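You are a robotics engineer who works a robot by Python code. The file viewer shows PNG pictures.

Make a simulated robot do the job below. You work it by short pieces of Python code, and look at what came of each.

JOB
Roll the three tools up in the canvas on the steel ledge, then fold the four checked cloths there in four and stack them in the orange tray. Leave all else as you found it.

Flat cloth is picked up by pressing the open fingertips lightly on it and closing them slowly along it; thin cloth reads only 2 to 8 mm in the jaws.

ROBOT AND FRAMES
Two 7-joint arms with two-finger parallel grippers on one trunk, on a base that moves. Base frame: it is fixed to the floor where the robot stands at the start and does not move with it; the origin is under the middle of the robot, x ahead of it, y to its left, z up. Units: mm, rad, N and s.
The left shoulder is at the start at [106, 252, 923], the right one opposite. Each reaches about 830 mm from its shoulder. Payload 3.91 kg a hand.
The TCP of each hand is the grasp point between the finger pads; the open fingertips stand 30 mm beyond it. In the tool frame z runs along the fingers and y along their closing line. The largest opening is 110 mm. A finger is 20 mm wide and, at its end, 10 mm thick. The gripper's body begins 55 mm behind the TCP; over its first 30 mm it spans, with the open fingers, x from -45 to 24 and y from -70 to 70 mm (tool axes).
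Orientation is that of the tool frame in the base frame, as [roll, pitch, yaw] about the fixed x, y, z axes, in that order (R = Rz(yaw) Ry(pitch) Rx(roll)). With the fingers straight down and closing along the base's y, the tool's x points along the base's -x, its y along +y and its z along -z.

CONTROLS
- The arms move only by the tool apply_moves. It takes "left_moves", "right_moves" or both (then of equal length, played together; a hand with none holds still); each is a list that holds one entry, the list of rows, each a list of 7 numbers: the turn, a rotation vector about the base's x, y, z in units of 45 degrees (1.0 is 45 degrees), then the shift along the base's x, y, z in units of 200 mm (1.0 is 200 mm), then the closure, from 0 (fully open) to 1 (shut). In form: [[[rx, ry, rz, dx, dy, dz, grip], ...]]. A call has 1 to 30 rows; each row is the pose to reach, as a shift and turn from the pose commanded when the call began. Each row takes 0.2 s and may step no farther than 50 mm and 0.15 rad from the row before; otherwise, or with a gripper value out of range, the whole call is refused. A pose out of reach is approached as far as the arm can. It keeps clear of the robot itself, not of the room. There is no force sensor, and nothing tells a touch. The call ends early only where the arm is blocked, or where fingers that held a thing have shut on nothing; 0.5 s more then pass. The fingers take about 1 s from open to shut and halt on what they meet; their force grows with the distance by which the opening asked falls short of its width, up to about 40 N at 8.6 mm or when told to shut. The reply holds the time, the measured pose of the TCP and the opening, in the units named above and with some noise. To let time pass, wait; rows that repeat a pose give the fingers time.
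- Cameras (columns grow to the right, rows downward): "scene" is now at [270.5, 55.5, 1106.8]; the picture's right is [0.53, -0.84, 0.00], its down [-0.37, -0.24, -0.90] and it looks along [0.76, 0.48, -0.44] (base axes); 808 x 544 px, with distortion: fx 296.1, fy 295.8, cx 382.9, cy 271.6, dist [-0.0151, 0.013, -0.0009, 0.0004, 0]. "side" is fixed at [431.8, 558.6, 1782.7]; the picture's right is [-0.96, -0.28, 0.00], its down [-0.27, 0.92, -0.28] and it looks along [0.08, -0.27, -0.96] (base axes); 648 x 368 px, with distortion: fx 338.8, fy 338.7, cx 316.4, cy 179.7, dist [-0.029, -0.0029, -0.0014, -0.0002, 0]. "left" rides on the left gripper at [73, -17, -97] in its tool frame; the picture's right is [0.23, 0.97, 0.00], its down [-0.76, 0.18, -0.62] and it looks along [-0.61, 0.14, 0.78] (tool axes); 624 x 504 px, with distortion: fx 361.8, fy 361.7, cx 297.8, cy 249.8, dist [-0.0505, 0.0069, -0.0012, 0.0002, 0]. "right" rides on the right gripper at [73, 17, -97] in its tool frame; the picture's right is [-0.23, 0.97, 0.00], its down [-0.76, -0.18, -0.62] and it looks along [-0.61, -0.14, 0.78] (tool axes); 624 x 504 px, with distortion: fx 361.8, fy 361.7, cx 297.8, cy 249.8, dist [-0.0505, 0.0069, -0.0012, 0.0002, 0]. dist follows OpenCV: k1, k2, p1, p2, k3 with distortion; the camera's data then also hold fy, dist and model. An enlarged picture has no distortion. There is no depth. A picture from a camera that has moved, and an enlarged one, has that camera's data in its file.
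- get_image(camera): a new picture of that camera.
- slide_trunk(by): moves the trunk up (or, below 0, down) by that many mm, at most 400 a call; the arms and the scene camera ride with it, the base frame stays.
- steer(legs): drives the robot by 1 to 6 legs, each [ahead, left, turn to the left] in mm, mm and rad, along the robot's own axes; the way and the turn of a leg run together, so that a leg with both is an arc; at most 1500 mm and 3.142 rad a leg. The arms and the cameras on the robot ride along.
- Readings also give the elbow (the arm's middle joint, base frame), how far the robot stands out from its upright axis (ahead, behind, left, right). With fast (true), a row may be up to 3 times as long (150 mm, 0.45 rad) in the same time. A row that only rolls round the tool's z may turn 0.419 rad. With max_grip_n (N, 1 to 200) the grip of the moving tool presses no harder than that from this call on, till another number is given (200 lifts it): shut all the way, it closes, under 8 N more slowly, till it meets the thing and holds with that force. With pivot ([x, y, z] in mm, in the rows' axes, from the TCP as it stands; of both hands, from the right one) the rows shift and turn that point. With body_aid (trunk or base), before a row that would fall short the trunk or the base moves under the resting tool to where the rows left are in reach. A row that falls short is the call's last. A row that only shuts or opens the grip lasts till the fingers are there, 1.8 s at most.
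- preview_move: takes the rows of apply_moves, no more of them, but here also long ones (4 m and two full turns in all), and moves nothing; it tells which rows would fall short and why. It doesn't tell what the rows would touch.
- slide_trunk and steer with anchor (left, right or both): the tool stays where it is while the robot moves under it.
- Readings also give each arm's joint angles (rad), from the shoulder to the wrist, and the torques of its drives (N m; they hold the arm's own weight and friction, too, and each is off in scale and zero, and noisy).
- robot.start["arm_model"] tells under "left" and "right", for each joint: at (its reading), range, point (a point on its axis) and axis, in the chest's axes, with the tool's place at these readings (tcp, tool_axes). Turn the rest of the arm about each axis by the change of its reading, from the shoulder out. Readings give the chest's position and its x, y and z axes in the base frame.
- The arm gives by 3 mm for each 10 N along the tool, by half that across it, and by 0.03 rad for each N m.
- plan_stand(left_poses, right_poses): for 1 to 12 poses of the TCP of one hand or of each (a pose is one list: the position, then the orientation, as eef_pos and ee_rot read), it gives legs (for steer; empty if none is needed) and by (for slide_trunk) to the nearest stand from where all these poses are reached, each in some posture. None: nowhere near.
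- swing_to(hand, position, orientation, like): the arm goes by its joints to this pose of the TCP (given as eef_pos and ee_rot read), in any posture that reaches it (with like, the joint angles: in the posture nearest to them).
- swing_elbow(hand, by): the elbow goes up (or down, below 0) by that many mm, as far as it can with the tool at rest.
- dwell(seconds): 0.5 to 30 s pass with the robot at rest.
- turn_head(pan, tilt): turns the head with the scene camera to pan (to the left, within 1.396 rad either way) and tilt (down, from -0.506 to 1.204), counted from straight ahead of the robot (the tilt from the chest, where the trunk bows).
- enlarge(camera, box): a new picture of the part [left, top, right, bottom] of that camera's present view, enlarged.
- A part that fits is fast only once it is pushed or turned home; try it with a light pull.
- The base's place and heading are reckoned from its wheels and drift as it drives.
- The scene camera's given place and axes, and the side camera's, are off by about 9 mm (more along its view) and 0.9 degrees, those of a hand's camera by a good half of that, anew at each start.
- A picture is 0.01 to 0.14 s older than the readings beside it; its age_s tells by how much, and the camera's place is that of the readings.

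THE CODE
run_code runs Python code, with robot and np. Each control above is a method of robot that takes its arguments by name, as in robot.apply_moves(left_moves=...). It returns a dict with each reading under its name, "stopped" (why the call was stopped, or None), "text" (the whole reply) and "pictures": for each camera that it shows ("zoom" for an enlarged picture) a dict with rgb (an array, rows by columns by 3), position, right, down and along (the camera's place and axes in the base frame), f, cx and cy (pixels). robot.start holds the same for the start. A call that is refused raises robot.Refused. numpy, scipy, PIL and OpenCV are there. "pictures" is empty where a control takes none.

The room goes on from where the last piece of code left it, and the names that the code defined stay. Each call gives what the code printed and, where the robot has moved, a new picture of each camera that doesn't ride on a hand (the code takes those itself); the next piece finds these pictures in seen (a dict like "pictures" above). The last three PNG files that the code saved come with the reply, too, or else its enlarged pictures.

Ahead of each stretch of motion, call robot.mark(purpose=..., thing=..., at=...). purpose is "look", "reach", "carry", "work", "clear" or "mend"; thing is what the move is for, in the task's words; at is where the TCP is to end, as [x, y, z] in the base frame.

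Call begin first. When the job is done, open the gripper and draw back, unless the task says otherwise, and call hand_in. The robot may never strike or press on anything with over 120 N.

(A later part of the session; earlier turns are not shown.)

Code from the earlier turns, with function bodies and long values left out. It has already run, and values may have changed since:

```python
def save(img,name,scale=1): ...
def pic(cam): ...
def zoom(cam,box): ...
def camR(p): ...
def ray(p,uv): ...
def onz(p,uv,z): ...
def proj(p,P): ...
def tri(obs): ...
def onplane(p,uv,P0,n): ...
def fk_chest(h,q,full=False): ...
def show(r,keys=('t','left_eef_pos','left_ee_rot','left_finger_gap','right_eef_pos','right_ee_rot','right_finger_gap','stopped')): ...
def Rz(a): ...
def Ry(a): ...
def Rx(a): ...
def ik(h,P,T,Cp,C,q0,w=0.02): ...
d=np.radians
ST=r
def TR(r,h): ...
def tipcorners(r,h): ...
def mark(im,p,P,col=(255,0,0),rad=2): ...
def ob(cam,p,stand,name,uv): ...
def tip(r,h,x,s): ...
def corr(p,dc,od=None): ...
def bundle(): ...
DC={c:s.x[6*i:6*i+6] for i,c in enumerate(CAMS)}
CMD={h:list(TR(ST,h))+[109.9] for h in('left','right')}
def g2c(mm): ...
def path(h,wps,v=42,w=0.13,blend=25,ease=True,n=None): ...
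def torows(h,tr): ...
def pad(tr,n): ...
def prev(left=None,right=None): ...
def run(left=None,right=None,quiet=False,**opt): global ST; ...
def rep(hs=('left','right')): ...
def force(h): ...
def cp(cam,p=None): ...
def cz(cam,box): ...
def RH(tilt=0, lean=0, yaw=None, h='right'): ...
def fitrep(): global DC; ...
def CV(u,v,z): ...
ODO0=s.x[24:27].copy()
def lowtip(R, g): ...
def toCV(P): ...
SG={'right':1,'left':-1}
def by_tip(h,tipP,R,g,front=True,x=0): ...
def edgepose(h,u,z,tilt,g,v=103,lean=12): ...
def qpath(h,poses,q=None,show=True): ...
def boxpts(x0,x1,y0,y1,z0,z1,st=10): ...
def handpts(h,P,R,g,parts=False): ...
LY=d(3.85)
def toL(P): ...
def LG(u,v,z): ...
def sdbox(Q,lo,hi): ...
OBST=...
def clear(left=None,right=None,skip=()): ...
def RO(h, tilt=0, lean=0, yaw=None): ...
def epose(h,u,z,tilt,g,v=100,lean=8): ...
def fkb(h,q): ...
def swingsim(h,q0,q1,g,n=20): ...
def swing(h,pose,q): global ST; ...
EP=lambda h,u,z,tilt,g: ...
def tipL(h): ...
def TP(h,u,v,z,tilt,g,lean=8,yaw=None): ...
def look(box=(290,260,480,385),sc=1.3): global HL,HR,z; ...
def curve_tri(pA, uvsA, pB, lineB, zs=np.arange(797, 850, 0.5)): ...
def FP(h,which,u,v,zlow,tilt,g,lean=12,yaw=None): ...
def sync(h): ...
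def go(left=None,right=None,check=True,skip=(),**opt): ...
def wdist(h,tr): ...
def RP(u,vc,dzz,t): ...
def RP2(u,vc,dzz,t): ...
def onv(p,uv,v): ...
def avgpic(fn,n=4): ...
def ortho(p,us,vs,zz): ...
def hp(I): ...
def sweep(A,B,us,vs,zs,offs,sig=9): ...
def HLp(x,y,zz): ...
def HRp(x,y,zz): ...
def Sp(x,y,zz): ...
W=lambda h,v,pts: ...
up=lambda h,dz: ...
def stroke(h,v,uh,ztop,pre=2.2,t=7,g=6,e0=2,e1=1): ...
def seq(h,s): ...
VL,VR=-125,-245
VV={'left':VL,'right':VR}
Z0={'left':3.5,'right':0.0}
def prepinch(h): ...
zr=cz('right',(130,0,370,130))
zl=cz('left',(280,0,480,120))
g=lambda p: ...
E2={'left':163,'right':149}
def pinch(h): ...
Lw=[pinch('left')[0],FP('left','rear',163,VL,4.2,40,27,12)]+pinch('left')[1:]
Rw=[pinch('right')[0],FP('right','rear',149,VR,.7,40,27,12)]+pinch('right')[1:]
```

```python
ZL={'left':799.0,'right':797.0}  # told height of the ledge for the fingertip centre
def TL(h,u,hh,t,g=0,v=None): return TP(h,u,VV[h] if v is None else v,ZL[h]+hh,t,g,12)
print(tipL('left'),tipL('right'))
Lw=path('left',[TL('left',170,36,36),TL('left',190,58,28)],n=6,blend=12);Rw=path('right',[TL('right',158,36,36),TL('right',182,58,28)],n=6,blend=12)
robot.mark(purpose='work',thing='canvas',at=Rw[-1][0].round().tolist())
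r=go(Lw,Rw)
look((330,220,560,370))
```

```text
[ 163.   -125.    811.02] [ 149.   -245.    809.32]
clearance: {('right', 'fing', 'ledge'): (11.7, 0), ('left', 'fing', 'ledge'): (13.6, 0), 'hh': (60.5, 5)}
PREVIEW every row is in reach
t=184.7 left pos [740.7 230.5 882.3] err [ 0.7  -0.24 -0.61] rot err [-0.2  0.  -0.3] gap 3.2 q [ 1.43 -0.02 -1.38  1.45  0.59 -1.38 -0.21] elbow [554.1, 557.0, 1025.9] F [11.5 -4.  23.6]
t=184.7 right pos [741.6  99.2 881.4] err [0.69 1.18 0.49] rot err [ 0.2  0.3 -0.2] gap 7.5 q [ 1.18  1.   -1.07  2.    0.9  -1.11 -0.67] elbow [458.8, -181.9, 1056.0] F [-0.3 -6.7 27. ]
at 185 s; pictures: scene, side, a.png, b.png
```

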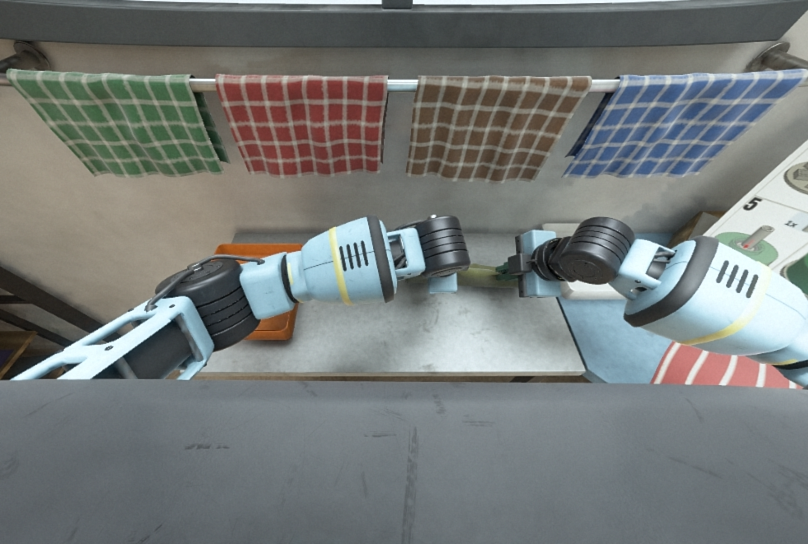

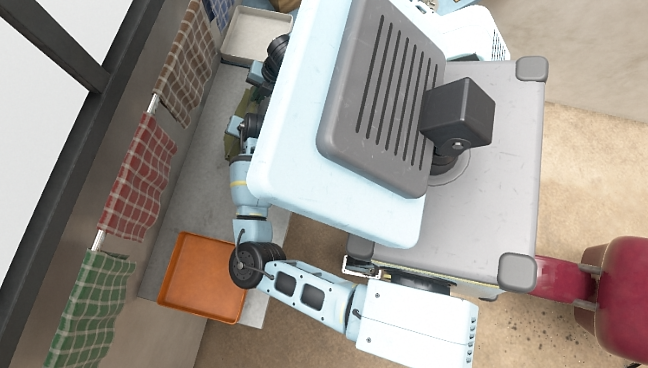

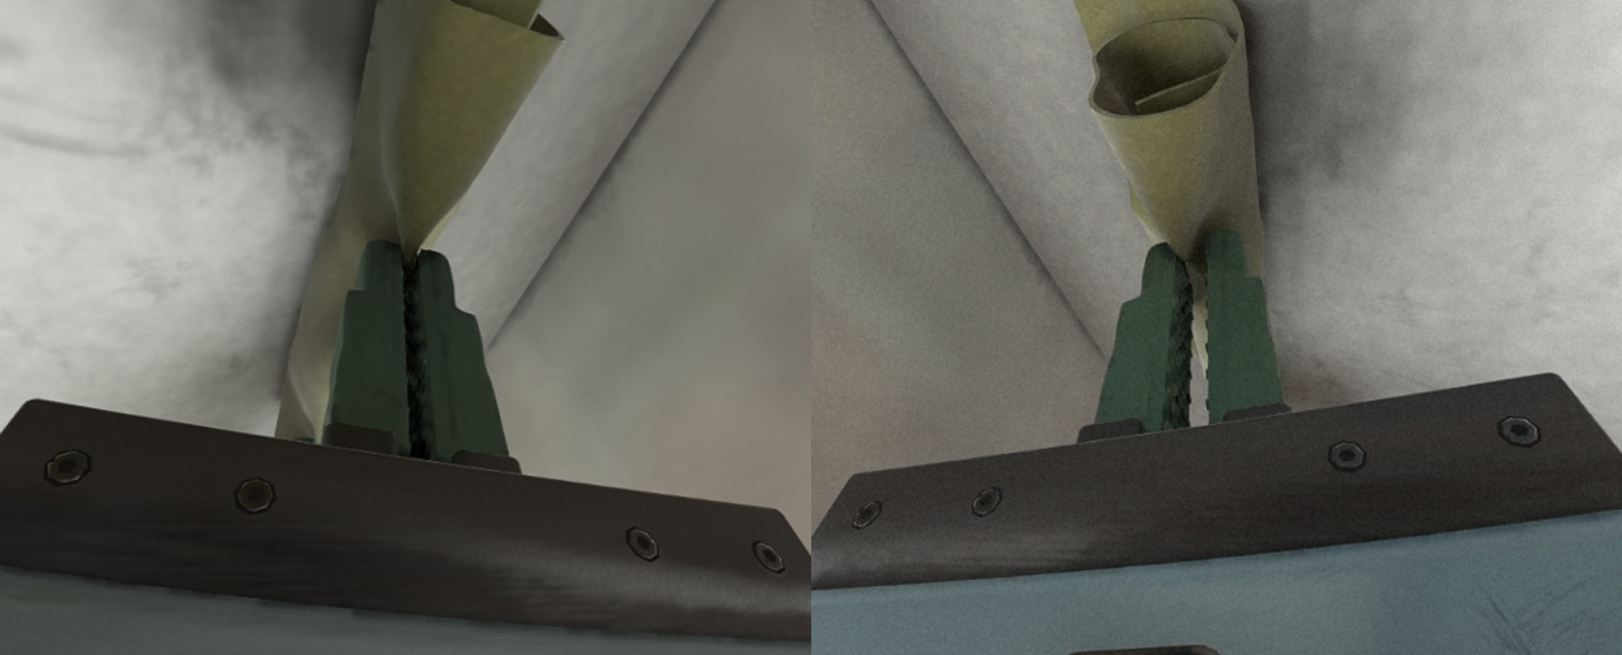

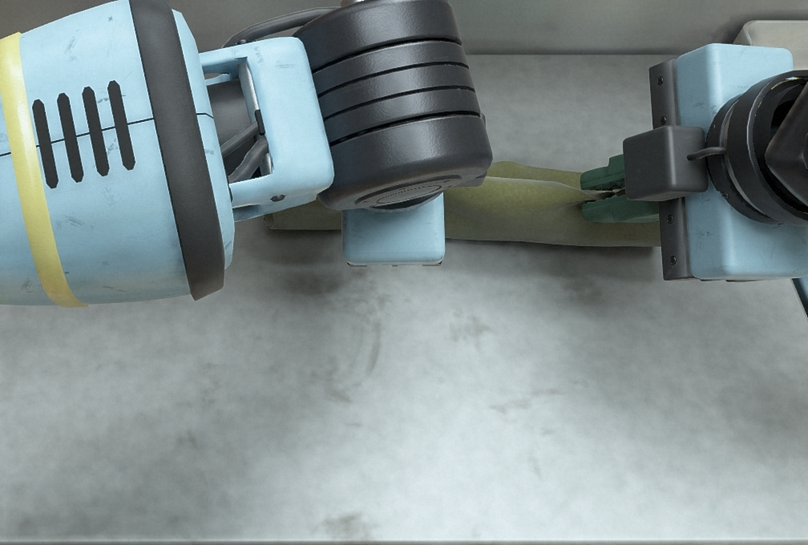

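```python
print('rear',Sp(275,229,806),Sp(450,238,806),Sp(600,247,806),'tail',Sp(510,162,799))
zs_=corr(zoom('side',(180,60,300,190)),DC['side'],ODO0);save(zs_['rgb'],'a.png',1.5)
Lw=path('left',[TL('left',235,60,24),TL('left',268,42,20),TL('left',282,20,20)],n=7,blend=14);Rw=path('right',[TL('right',228,60,24),TL('right',262,42,20),TL('right',276,20,20)],n=7,blend=14)
clear(Lw,Rw);print(wdist('left',Lw),OBST['hang'])
zr=cz('right',(160,0,400,200));save(g(zr),'b.png',1.3)
```

```text
rear [195. -58. 806.] [ 187. -169.  806.] [ 180. -263.  806.] tail [ 254. -221.  799.]
clearance: {('right', 'fing', 'ledge'): (14.6, 6), ('right', 'wrist', 'hang'): (6.7, 6), ('left', 'fing', 'ledge'): (16.6, 6), ('left', 'body', 'hang'): (18.9, 4), ('left', 'wrist', 'hang'): (0.7, 6), 'hh': (60.5, 1)}
[528. 544. 562. 582. 600. 610. 615.] ([258, -530, 1027], [300, 530, 1180])
at 185 s; pictures: a.png, b.png
```

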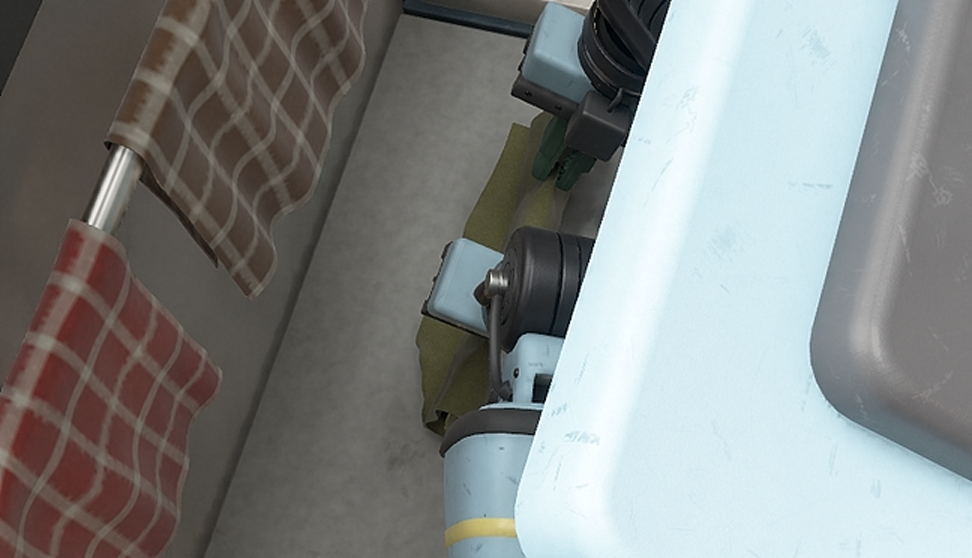

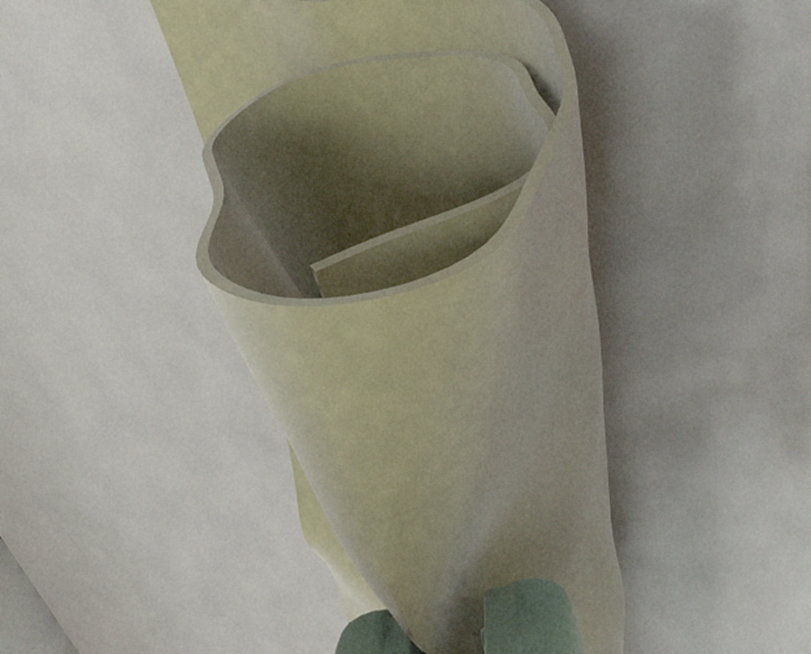

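```python
Lw=path('left',[TL('left',232,61,26),TL('left',264,42,26),TL('left',277,18,26)],n=7,blend=14);Rw=path('right',[TL('right',225,61,26),TL('right',257,42,25),TL('right',270,18,25)],n=7,blend=14)
robot.mark(purpose='work',thing='canvas',at=Rw[-1][0].round().tolist())
r=go(Lw,Rw)
look((330,210,560,360))
zs_=corr(zoom('side',(180,60,300,190)),DC['side'],ODO0);save(zs_['rgb'],'c.png',1.5)
```

```text
clearance: {('right', 'fing', 'ledge'): (11.9, 6), ('left', 'fing', 'ledge'): (13.7, 6), 'hh': (60.5, 1)}
PREVIEW every row is in reach
t=187.6 left pos [827.7 234.7 850.4] err [-0.01 -1.94  7.03] rot err [-0.3 -0.2 -0.1] gap 3.2 q [ 1.47 -0.16 -1.32  0.94  0.69 -1.13 -0.49] elbow [555.9, 511.7, 1043.0] F [ 34.4 -18.   -1.7]
t=187.6 right pos [829.9 104.3 841.9] err [-0.19  0.27  0.3 ] rot err [ 0.3  0.1 -0.2] gap 7.5 q [ 1.26  0.77 -1.09  1.55  1.   -1.06 -0.93] elbow [509.0, -125.1, 1034.1] F [ 4.2 -5.2 25.6]
at 188 s; pictures: scene, side, a.png, b.png, c.png
```

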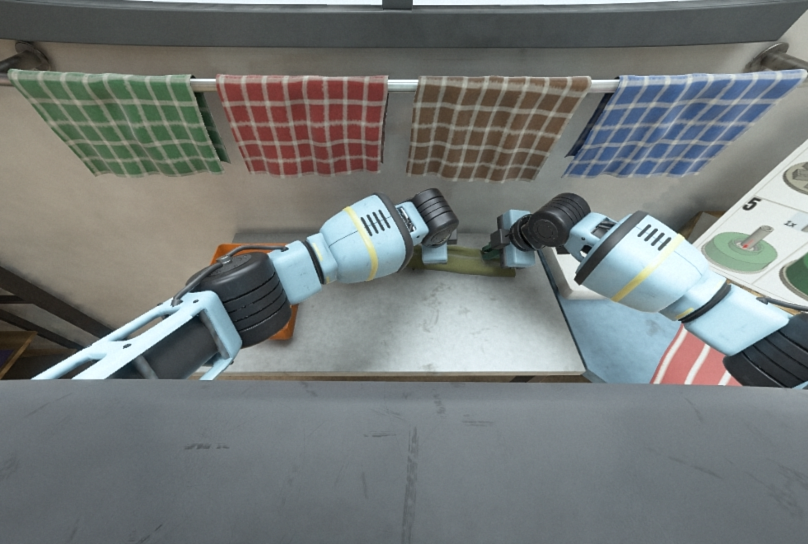

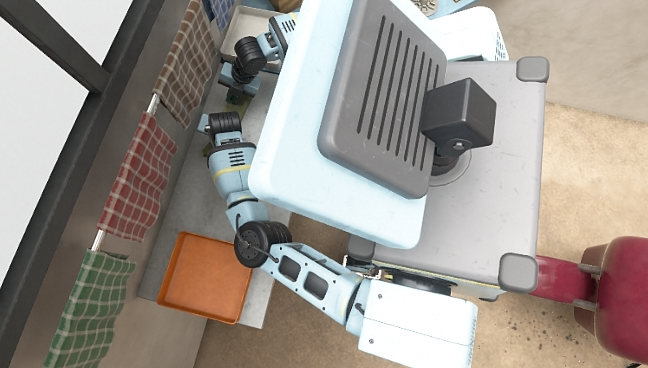

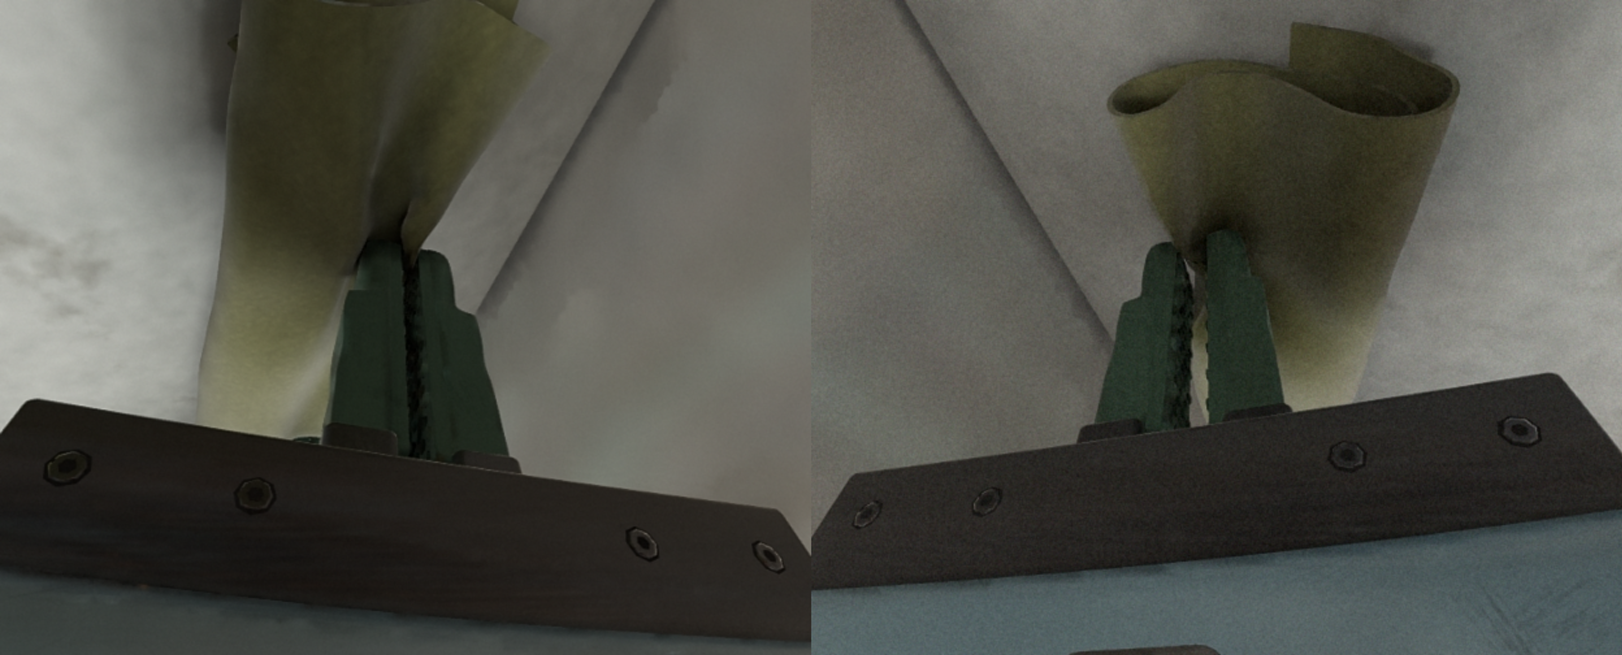

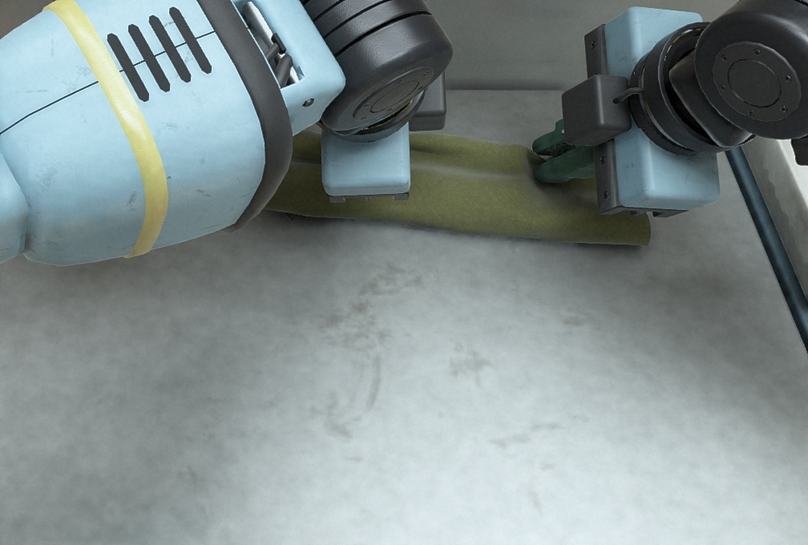

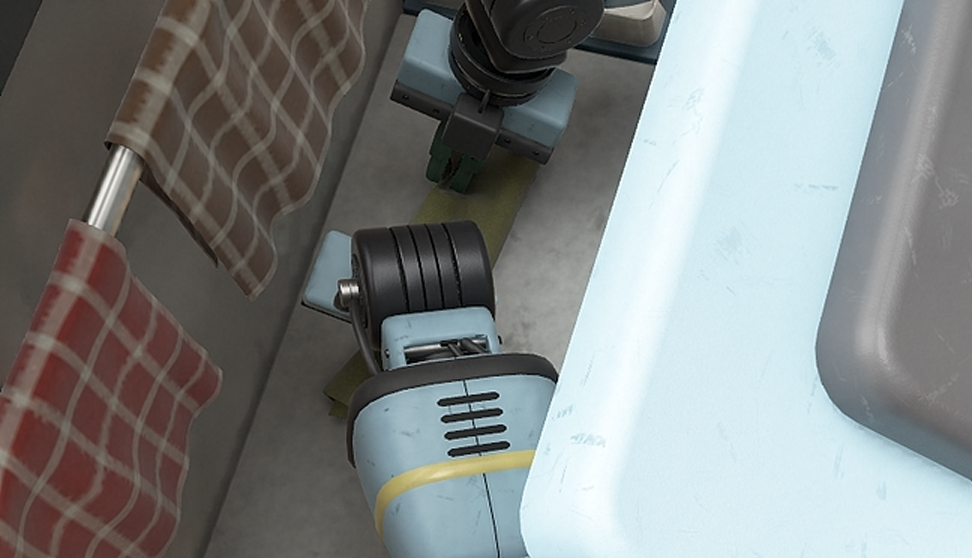

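```python
def rel(h,u,hh):
    return [TL(h,u+5,hh+5,26,12),TL(h,u+9,hh+18,27,24),TL(h,u-2,hh+50,32,34),TL(h,u-70,hh+105,42,44,v=VV[h]+35)]
Lw=path('left',rel('left',277,22),n=7,blend=8);Rw=path('right',rel('right',270,18),n=7,blend=8)
Lw=[TL('left',281,26,26,12)]+Lw[1:];Rw=[TL('right',274,21,26,16)]+Rw[1:]
keep={h:list(CMD[h]) for h in SG}
Lw=[TL('left',282,27,26,14),TL('left',286,38,27,24)];Rw=[TL('right',274,22,26,18),TL('right',278,34,27,26)]
CMD['left']=list(Lw[-1]);CMD['right']=list(Rw[-1])
Lw+=path('left',rel('left',277,22)[2:],n=5,blend=15);Rw+=path('right',rel('right',270,18)[2:],n=5,blend=15)
CMD.update(keep)
robot.mark(purpose='clear',thing='canvas',at=Rw[-1][0].round().tolist())
r=go(Lw,Rw)
look((330,210,560,360))
zs_=corr(zoom('side',(180,60,300,190)),DC['side'],ODO0);save(zs_['rgb'],'c.png',1.5)
```

```text
clearance: {('right', 'fing', 'ledge'): (11.8, 0), ('left', 'fing', 'ledge'): (19.7, 0), ('left', 'body', 'hang'): (10.7, 3), ('left', 'wrist', 'hang'): (18.1, 1), 'hh': (60.4, 3)}
PREVIEW every row is in reach
t=190.2 left pos [748.8 266.2 948.3] err [ 0.03 -0.21  0.49] rot err [-0.4 -0.1 -0.3] gap 42.3 q [ 1.5   0.1  -1.4   1.7   0.44 -1.46 -0.14] elbow [563.9, 598.9, 1047.0] F [11.7 -4.9 21.9]
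t=190.2 right pos [751.3 134.8 942.3] err [0.62 1.04 0.49] rot err [0.1 0.2 0.2] gap 42.3 q [ 1.2   0.97 -1.04  2.15  0.66 -1.14 -0.53] elbow [468.1, -175.1, 1053.9] F [-0.8 -6.7 24.1]
at 190 s; pictures: scene, side, a.png, b.png, c.png
```

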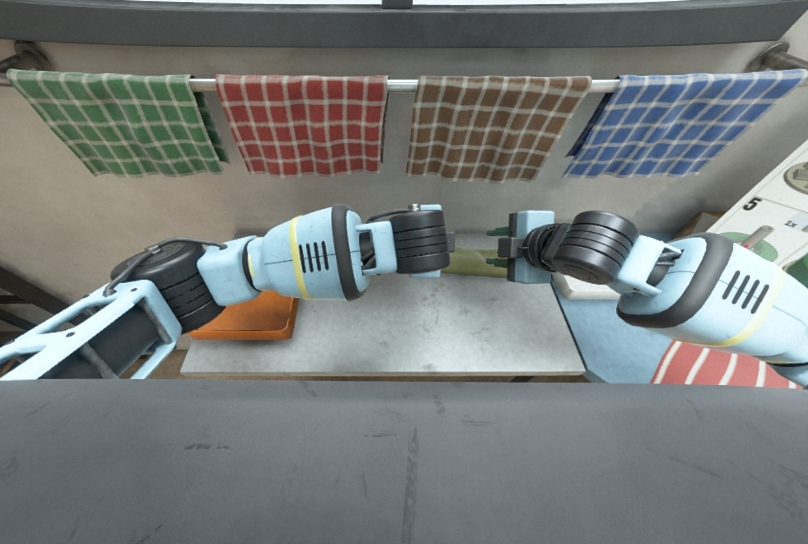

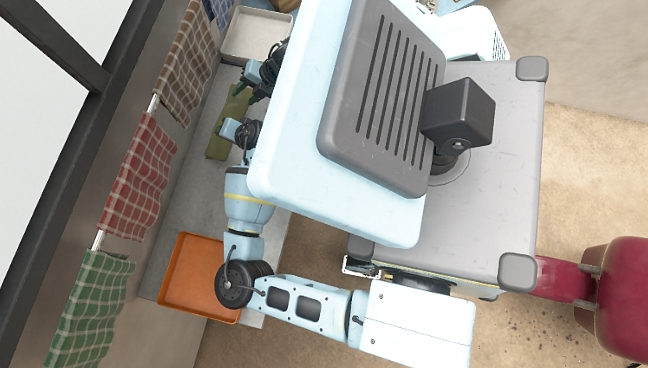

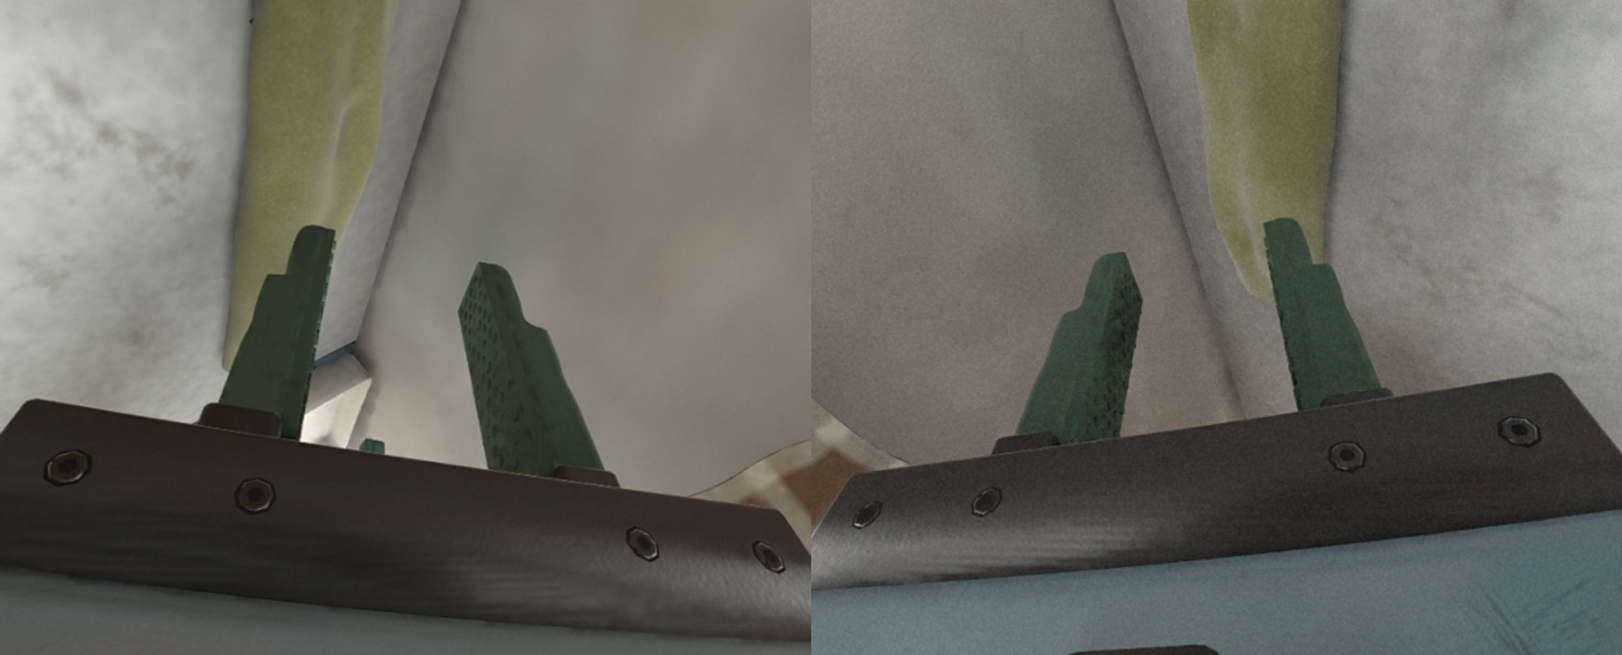

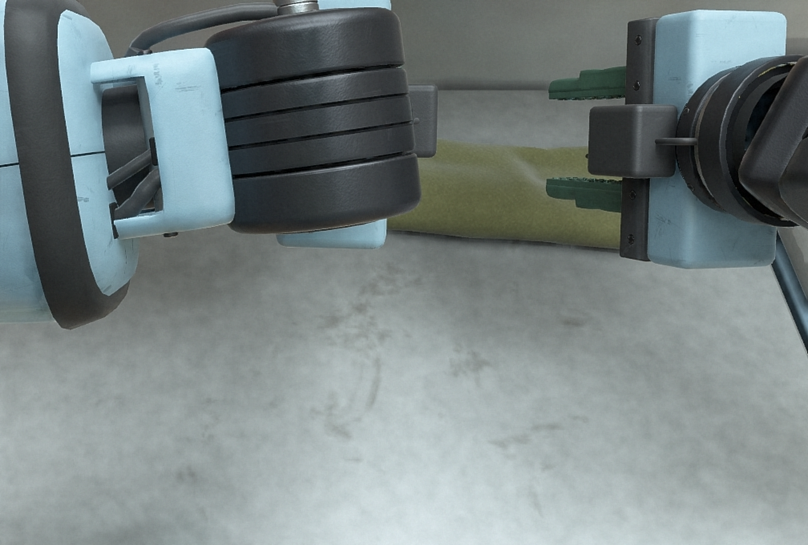

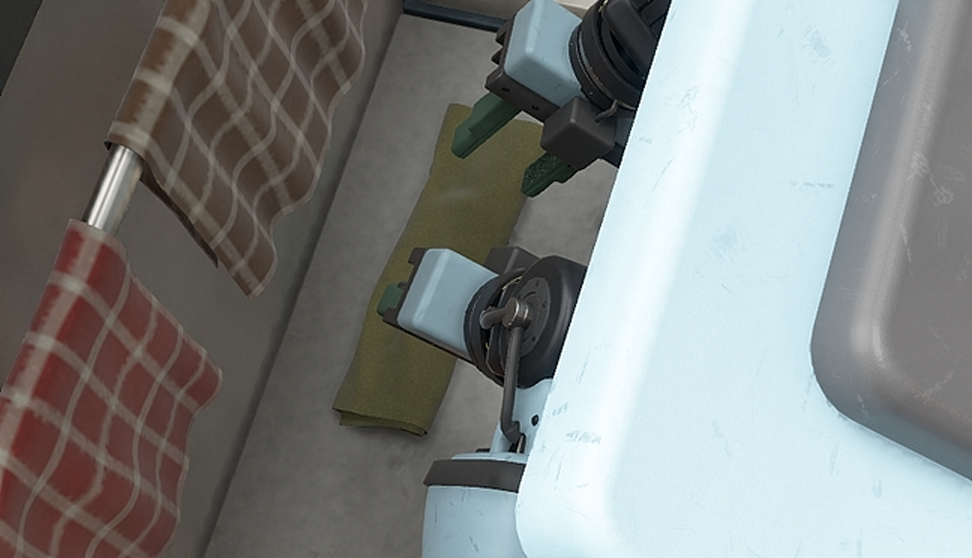

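```python
zs2=corr(zoom('side',(205,145,250,171)),DC['side'],ODO0);save(g(zs2),'a.png',1.6)
for n,uv in [('front L',(335,408)),('rear L',(425,435)),('front R',(450,103)),('front M',(385,265)),('rear M',(460,365)),('rear M2',(510,235))]:
    print(n,toL(onz(zs_,(uv[0]/1.5,uv[1]/1.5),806)).round(0))
zc=cz('scene',(0,50,404,200));save(zc['rgb'],'b.png',2)
print(ST['text'])
print(OBST)
```

```text
front L [[300. -55. 806.]]
rear L [[231. -50. 806.]]
front R [[ 291. -311.  806.]]
front M [[ 299. -170.  806.]]
rear M [[ 222. -106.  806.]]
rear M2 [[ 216. -214.  806.]]
t: 190.2
left_eef_pos: [748.8, 266.2, 948.3]
left_ee_rot: [2.396, 0.162, 1.492]
left_finger_gap: 42.3
left_joint angles: [1.503, 0.103, -1.398, 1.702, 0.436, -1.457, -0.138]
left_joint torques: [14.84, -2.66, 7.21, 1.41, -0.47, 0.23, 0.12]
left_elbow: [563.9, 598.9, 1047.0]
right_eef_pos: [751.3, 134.8, 942.3]
right_ee_rot: [-2.4, 0.157, -1.36]
right_finger_gap: 42.3
right_joint angles: [1.204, 0.967, -1.038, 2.15, 0.656, -1.136, -0.531]
right_joint torques: [13.83, 3.31, 6.48, 2.26, -0.7, 0.33, 0.11]
right_elbow: [468.1, -175.1, 1053.9]
left joints allow a turn about the tool's z of: [3.665, -2.618]
right joints allow a turn about the tool's z of: [4.712, -3.316]
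trunk travel left (down, up): [-443.0, 71.0]
robot x, y, heading: [228.7, 322.2, 0.051]
stands out: [570.0, 280.0, 320.0, 590.0]
chest position: [256.0, 325.5, 1192.8]
chest axes: [[0.9289, 0.0509, -0.3667], [-0.0548, 0.9985, 0.0], [0.3661, 0.0201, 0.9303]]
head pan, tilt: [0.002, 0.918]
{'ledge': ([0, -383, 772], [356, 382, 797]), 'wall': ([356, -900, 0], [500, 900, 2000]), 'trayR': ([58, 180, 797], [284, 186, 841]), 'trayL': ([58, 376, 797], [284, 382, 841]), 'trayN': ([58, 180, 797], [64, 382, 841]), 'trayF': ([278, 180, 797], [284, 382, 841]), 'rail': ([262, -600, 1168], [282, 600, 1187]), 'hang': ([258, -530, 1027], [300, 530, 1180]), 'white': ([165, -620, 797], [360, -392, 850])}
at 190 s; pictures: a.png, b.png
```

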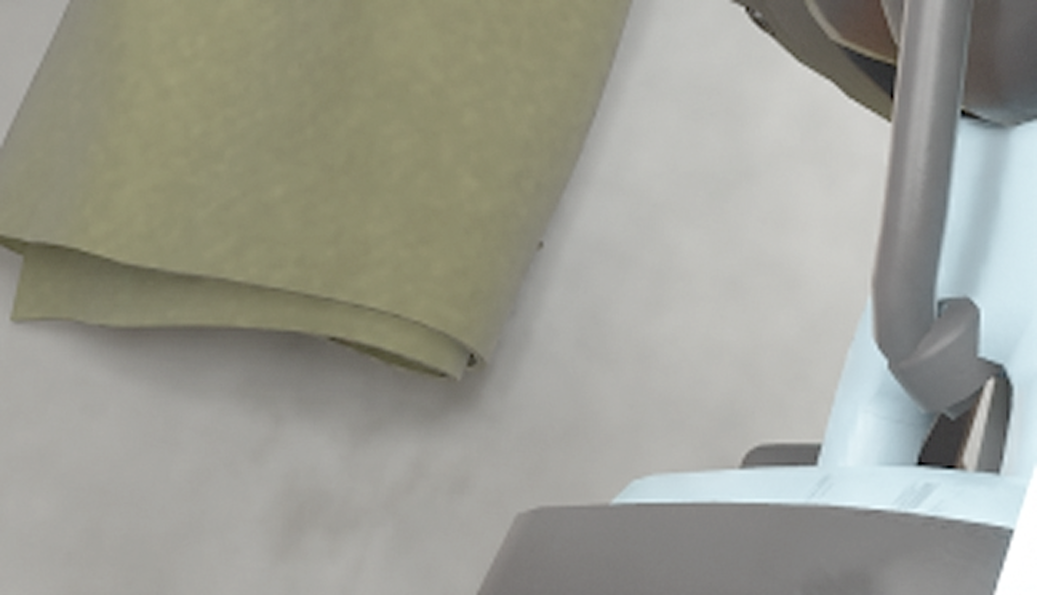

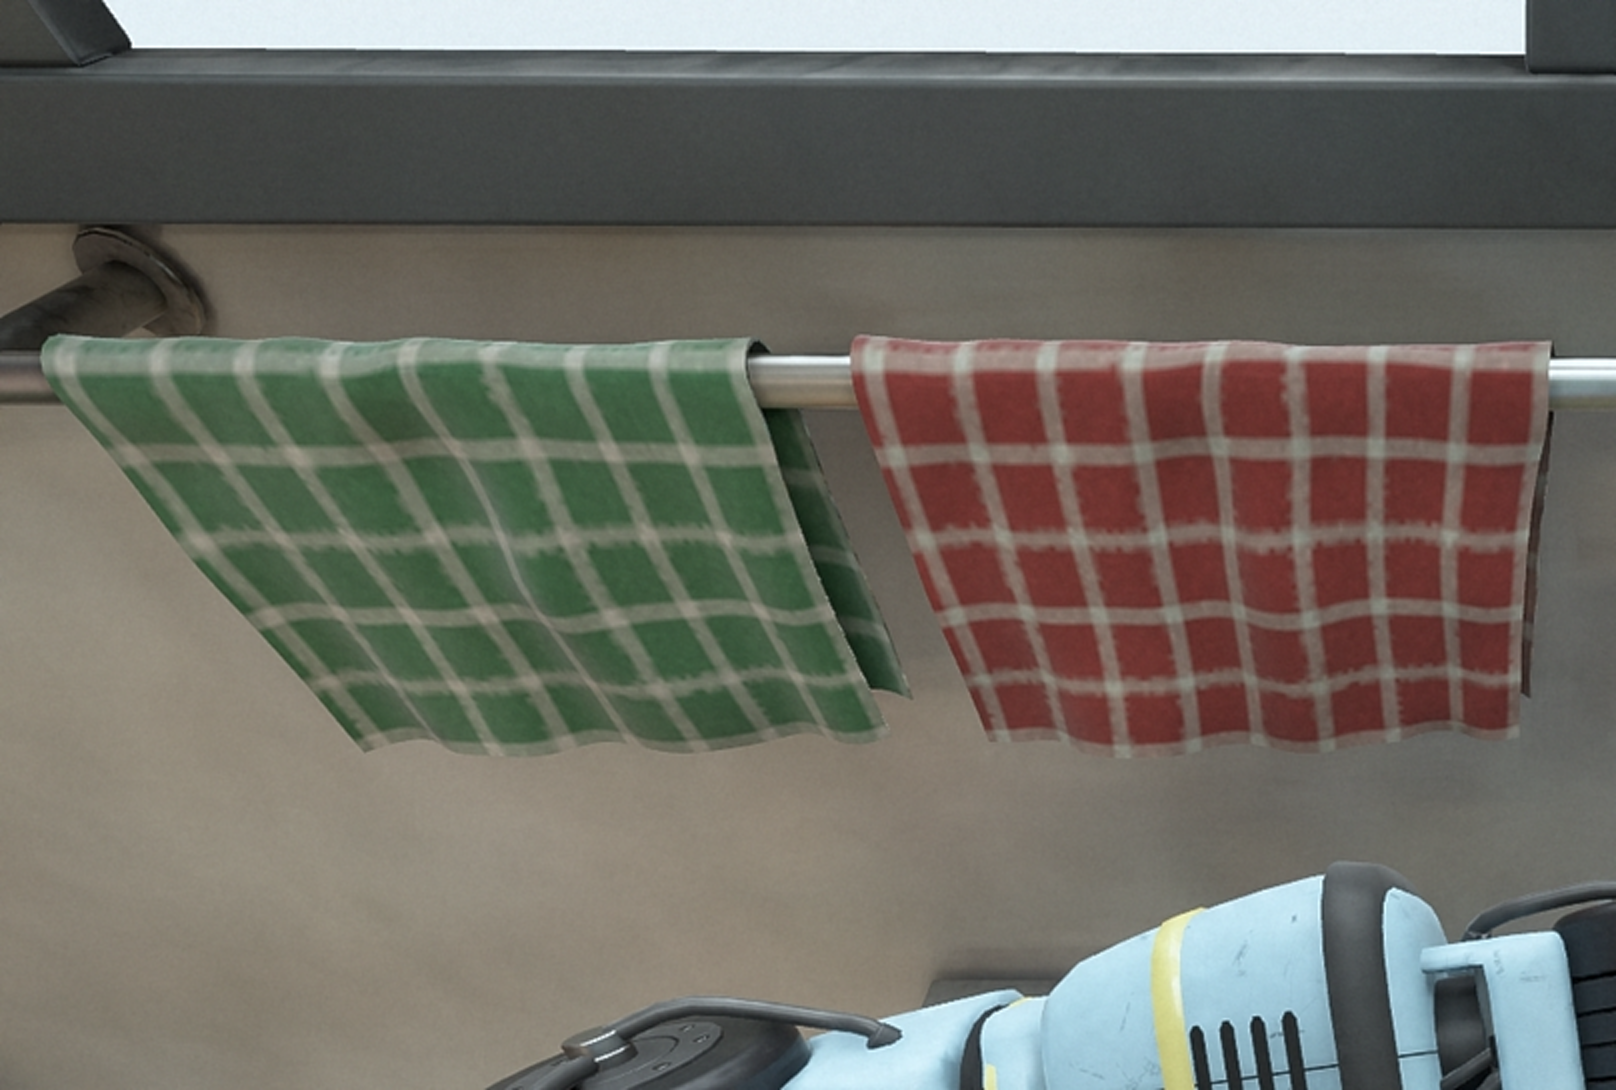

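```python
sc=cp('scene')
def onu(p,uv,u):
    o=np.array(p['position']);dd=ray(p,uv);dd=np.array(dd).reshape(-1)[-3:]
    n=np.array([np.cos(LY),np.sin(LY),0]);t=(u-(o-LG(0,0,0))@n)/(dd@n);return toL(o+t*dd)[0]
for n,uv,u in [('G top L',(44,352),270),('G top R',(747,352),270),('R top L',(852,352),268),('R top R',(1552,352),268),('rail top',(800,357),272),('rail low',(800,409),272),('stripe',(1250,364),264),('R bot R',(1519,740),262),('R back R',(1530,697),283),('R bot L',(990,742),262),('G bot R',(888,737),262),('G back R',(912,700),283),('sill low',(800,225),356)]:
    print(n,onu(zc,(uv[0]/2,uv[1]/2),u).round(0))
print(toL(np.array(sc['position'])),toL(np.array(ST['chest position'])))
```

```text
G top L [ 270.  496. 1187.]
G top R [ 270.  262. 1188.]
R top L [ 268.  226. 1188.]
R top R [ 268.   -7. 1189.]
rail top [ 272.  246. 1185.]
rail low [ 272.  254. 1169.]
stripe [ 264.   94. 1186.]
R bot R [ 262.    5. 1043.]
R back R [ 283.   -0. 1050.]
R bot L [ 262.  231. 1042.]
G bot R [ 262.  274. 1044.]
G back R [ 283.  268. 1048.]
sill low [ 356.  270. 1198.]
[[-179.49    2.68 1353.5 ]] [[-300.32    8.28 1192.8 ]]
at 190 s; pictures: none, as the robot has not moved
```

```python
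def PAIR(u,v,zz,psi,t,g,a=97,lean=0,tl=None,ll=None):
    out={}
    for h in SG:
        s=-SG[h]*a;c,sn=np.cos(d(psi)),np.sin(d(psi))
        tt=tl if(h=='left' and tl is not None) else t;le=ll if(h=='left' and ll is not None) else lean
        out[h]=TP(h,u-sn*s,v+c*s,zz,tt,g,le,LY+d(psi))
    return out
RU,RZ=272,1177
def RADP(vc,r,t,g): return PAIR(RU-r*np.sin(d(t)),vc,RZ+r*np.cos(d(t)),0,t,g)
def seq_test(vc,sh):
    S=[PAIR(170,vc*.5,1060,0,45,34),RADP(vc,70,44,34),RADP(vc,5,44,24),RADP(vc,60,44,0),PAIR(130,vc*.7+30,1190,5,30,0),PAIR(85,120,1090,45,22,0),PAIR(92,160,985,82,18,0),PAIR(95,150,945,90,18,0),PAIR(95,60,850,90,28,0),PAIR(95,-10,812,90,38,0),PAIR(90,-25,860,80,35,30),
       PAIR(10,40,900,35,40,40,a=80,lean=8),PAIR(-30,65,790,0,58,40,a=57,lean=12),PAIR(0,65,797,0,58,0,a=57,lean=12),PAIR(60,120,1000,0,35,0,a=57,lean=12),PAIR(105,281,1070,0,25,0,a=57,lean=12),PAIR(235,281,920,0,30,0,a=57,lean=12),PAIR(112,281,820,0,48,0,a=57,lean=12)]
    off=LG(0,sh,0)-LG(0,0,0)
    return [[(p[h][0]-off,p[h][1],p[h][2]) for p in S] for h in('left','right')]
for vc,sh in((110,0),(110,60),(379,60)):
    Lw,Rw=seq_test(vc,sh);print('==',vc,sh);prev(Lw,Rw);print(wdist('left',Lw),wdist('right',Rw))
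```

```text
== 110 0
PREVIEW left hand would fall short: row 13, 15, 16, 17 (row 13: joint 3, 6 at its end (1 is at the shoulder); short by 44.0 mm and 0.262 rad; another posture of the arm reaches the last pose; with body_aid the robot looks for a place from which the rows are in reach)
right hand would fall short: row 16, 17 (row 16: the arm would meet the robot's body; short by 6.0 mm and 0.0 rad; another posture of the arm reaches the last pose; with body_aid the robot looks for a place from which the rows are in reach)
[314. 406. 426. 408. 356. 291. 307. 330. 434. 530. 488. 265. 303. 305.
 219. 328. 432. 343.] [362. 482. 500. 484. 443. 461. 565. 578. 536. 526. 478. 294. 356. 358.
 343. 523. 595. 532.]
== 110 60
PREVIEW left hand would fall short: row 10, 11, 15, 16, 17 (row 10: the arm would meet the robot's body; short by 32.0 mm and 0.07 rad; another posture of the arm reaches the last pose; with body_aid the robot looks for a place from which the rows are in reach)
[339. 418. 438. 420. 372. 322. 341. 366. 478. 577. 537. 315. 327. 328.
 236. 310. 419. 326.] [333. 453. 472. 455. 413. 433. 533. 547. 517. 519. 472. 276. 325. 327.
 299. 476. 554. 486.]
== 379 60
PREVIEW left hand would fall short: row 10, 11, 15, 16, 17 (row 10: the arm would meet the robot's body; short by 32.0 mm and 0.07 rad; another posture of the arm reaches the last pose; with body_aid the robot looks for a place from which the rows are in reach)
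right hand would fall short: row 2, 3, 4, 5 (row 2: the arm would meet the robot's body; short by 85.0 mm and 0.0 rad; another posture of the arm reaches the last pose; with body_aid the robot looks for a place from which the rows are in reach)
[296. 432. 451. 434. 355. 322. 341. 366. 478. 577. 537. 315. 327. 328.
 236. 310. 419. 326.] [409. 619. 633. 621. 525. 433. 533. 547. 517. 519. 472. 276. 325. 327.
 299. 476. 554. 486.]
at 190 s; pictures: scene, side
```

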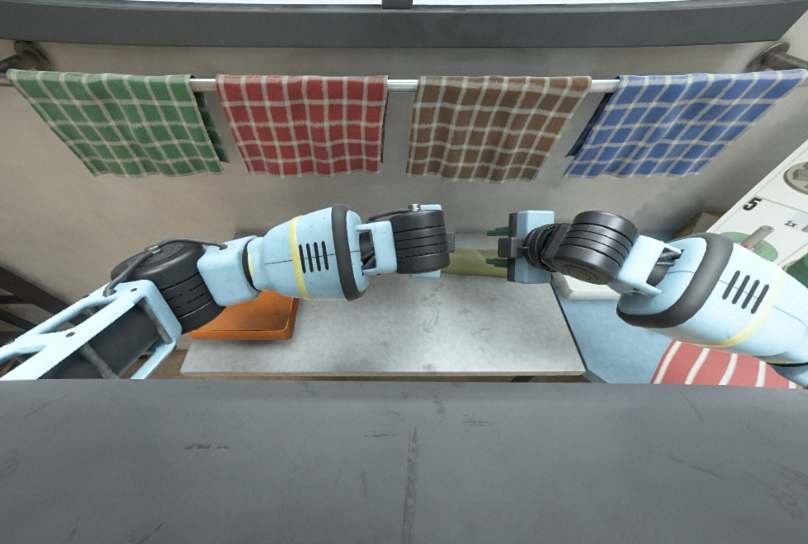

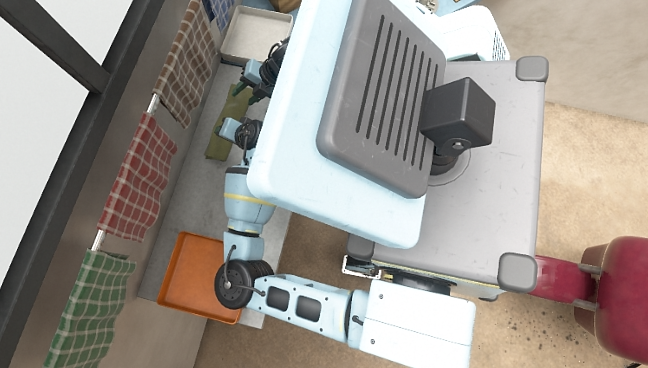

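```python
def PAIR(u,v,zz,psi,t,g,a=97,ll=0,lr=None,tl=None):
    out={}
    for h in SG:
        s=-SG[h]*a;c,sn=np.cos(d(psi)),np.sin(d(psi))
        tt=tl if(h=='left' and tl is not None) else t;le=ll if(h=='left' or lr is None) else lr
        out[h]=TP(h,u-sn*s,v+c*s,zz,tt,g,le,LY+d(psi))
    return out
def RADP(vc,r,t,g,ll=0,lr=0,a=97): return PAIR(RU-r*np.sin(d(t)),vc,RZ+r*np.cos(d(t)),0,t,g,a,ll,lr)
def seq_test(vc,sh,back,ll,lr):
    S=[PAIR(170,vc*.5,1060,0,45,34),RADP(vc,70,44,34,ll,lr),RADP(vc,5,44,24,ll,lr),RADP(vc,60,44,0,ll,lr),PAIR(130,vc*.7+20,1185,5,25,0,97,ll,lr),PAIR(85,40,1080,45,5,0),PAIR(90,-15,990,82,-15,0,97,0,-6),PAIR(95,5,937,90,-20,0,97,0,-8),PAIR(95,80,860,90,-24,0,97,0,-8),PAIR(95,142,810,90,-25,0,97,0,-8),PAIR(90,150,875,80,-15,30),
       PAIR(30,110,890,40,20,40,80,8),PAIR(-15,80,850,5,50,40,60,12),PAIR(-30,76,785,0,58,40,57,12),PAIR(0,76,797,0,58,0,57,12),PAIR(20,78,865,0,48,0,57,12),PAIR(60,85,965,0,36,0,57,12),PAIR(100,130,1065,0,25,0,57,12),PAIR(105,281,1060,0,25,0,57,12),PAIR(235,281,920,0,30,0,57,12),PAIR(112,281,820,0,48,0,57,12),PAIR(80,270,900,0,48,30,57,12)]
    off=LG(-back,sh,0)-LG(0,0,0)
    return [[(p[h][0]-off,p[h][1],p[h][2]) for p in S] for h in('left','right')]
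for a_ in((110,100,30,0,0),(379,100,30,0,14),(-155,100,30,14,0),(379,110,10,0,14)):
    Lw,Rw=seq_test(*a_);print('==',a_);prev(Lw,Rw);print(wdist('left',Lw),wdist('right',Rw))
```

```text
== (110, 100, 30, 0, 0)
PREVIEW right hand would fall short: row 10, 11 (row 10: the arm would meet the robot's body; short by 18.0 mm and 0.0 rad; the last pose is in reach with the trunk moved by 50.0 mm; with body_aid the robot looks for a place from which the rows are in reach)
[385. 455. 476. 458. 429. 424. 436. 417. 382. 375. 355. 313. 298. 352.
 352. 303. 301. 350. 331. 444. 343. 269.] [346. 462. 483. 465. 434. 480. 517. 528. 583. 634. 617. 390. 266. 326.
 326. 276. 282. 374. 466. 553. 473. 415.]
== (379, 100, 30, 0, 14)
PREVIEW right hand would fall short: row 10, 11 (row 10: the arm would meet the robot's body; short by 18.0 mm and 0.0 rad; the last pose is in reach with the trunk moved by 50.0 mm; with body_aid the robot looks for a place from which the rows are in reach)
[333. 444. 466. 447. 392. 424. 436. 417. 382. 375. 355. 313. 298. 352.
 352. 303. 301. 350. 331. 444. 343. 269.] [406. 574. 592. 576. 497. 480. 517. 528. 583. 634. 617. 390. 266. 326.
 326. 276. 282. 374. 466. 553. 473. 415.]
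== (-155, 100, 30, 14, 0)
PREVIEW right hand would fall short: row 10, 11 (row 10: the arm would meet the robot's body; short by 18.0 mm and 0.0 rad; the last pose is in reach with the trunk moved by 50.0 mm; with body_aid the robot looks for a place from which the rows are in reach)
[470. 564. 582. 567. 494. 424. 436. 417. 382. 375. 355. 313. 298. 352.
 352. 303. 301. 350. 331. 444. 343. 269.] [332. 447. 470. 450. 415. 480. 517. 528. 583. 634. 617. 390. 266. 326.
 326. 276. 282. 374. 466. 553. 473. 415.]
== (379, 110, 10, 0, 14)
PREVIEW left hand would fall short: row 22 (row 22: joint 4 at its end (1 is at the shoulder); short by 6.0 mm and 0.0 rad; the last pose is in reach with the trunk moved by 50.0 mm; with body_aid the robot looks for a place from which the rows are in reach)
right hand would fall short: row 13, 17, 18 (row 13: joint 4 at its end (1 is at the shoulder); short by 26.0 mm and 0.157 rad; the last pose is in reach with the trunk moved by 50.0 mm; with body_aid the robot looks for a place from which the rows are in reach)
[316. 425. 445. 427. 375. 417. 429. 410. 371. 362. 342. 307. 298. 353.
 351. 298. 291. 336. 311. 424. 327. 252.] [384. 554. 571. 556. 476. 459. 495. 506. 562. 613. 595. 368. 252. 317.
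 315. 259. 260. 352. 445. 531. 455. 396.]
at 190 s; pictures: scene, side
```

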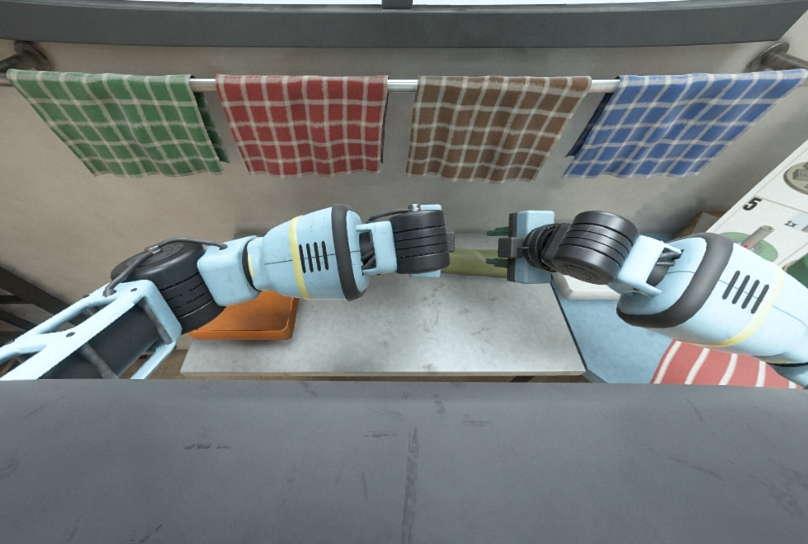

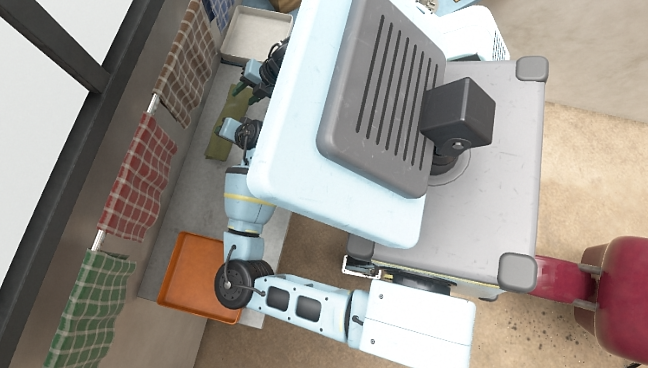

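```python
p0=robot.start['pictures']['scene'];save(p0['rgb'],'a.png',1.8)
print(p0['position'],p0['along'])
import re
def seq_test(vc,sh,back,ll,lr):
    S=[PAIR(170,vc*.5,1060,0,45,34),RADP(vc,70,44,34,ll,lr),RADP(vc,5,44,24,ll,lr),RADP(vc,60,44,0,ll,lr),PAIR(130,vc*.7+20,1185,5,25,0,97,ll,lr),PAIR(85,40,1080,45,5,0),PAIR(90,-15,990,82,-15,0,97,0,-6),PAIR(95,5,937,90,-20,0,97,0,-8),PAIR(95,80,860,90,-24,0,97,0,-8),PAIR(95,142,810,90,-23,0,97,0,-12),PAIR(90,150,875,80,-15,30,97,0,-8),
       PAIR(30,110,890,40,20,40,80,8),PAIR(-10,80,835,5,48,40,60,12),PAIR(-30,76,785,0,58,40,57,12),PAIR(0,76,797,0,58,0,57,12),PAIR(20,78,865,0,48,0,57,12),PAIR(60,85,965,0,36,0,57,12),PAIR(100,130,1065,0,25,0,57,12),PAIR(105,281,1060,0,25,0,57,12),PAIR(235,281,920,0,30,0,57,12),PAIR(112,281,820,0,48,0,57,12),PAIR(90,260,900,0,44,30,57,12)]
    off=LG(-back,sh,0)-LG(0,0,0)
    return [[(p[h][0]-off,p[h][1],p[h][2]) for p in S] for h in('left','right')]
for a_ in((379,108,28,0,14),(-155,108,28,14,0)):
    Lw,Rw=seq_test(*a_);print('==',a_);prev(Lw,Rw);print(wdist('left',Lw),wdist('right',Rw))
```

```text
[ 270.5   55.5 1106.8] [ 0.76  0.48 -0.44]
== (379, 108, 28, 0, 14)
PREVIEW every row is in reach
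[333. 440. 462. 443. 390. 428. 440. 421. 384. 377. 357. 317. 313. 356.
 356. 307. 304. 351. 328. 441. 341. 280.] [400. 567. 585. 570. 491. 476. 512. 523. 578. 611. 589. 385. 274. 323.
 323. 271. 277. 369. 459. 547. 467. 409.]
== (-155, 108, 28, 14, 0)
PREVIEW every row is in reach
[475. 568. 586. 570. 498. 428. 440. 421. 384. 377. 357. 317. 313. 356.
 356. 307. 304. 351. 328. 441. 341. 280.] [331. 448. 470. 451. 414. 476. 512. 523. 578. 611. 589. 385. 274. 323.
 323. 271. 277. 369. 459. 547. 467. 409.]
at 190 s; pictures: scene, side, a.png
```

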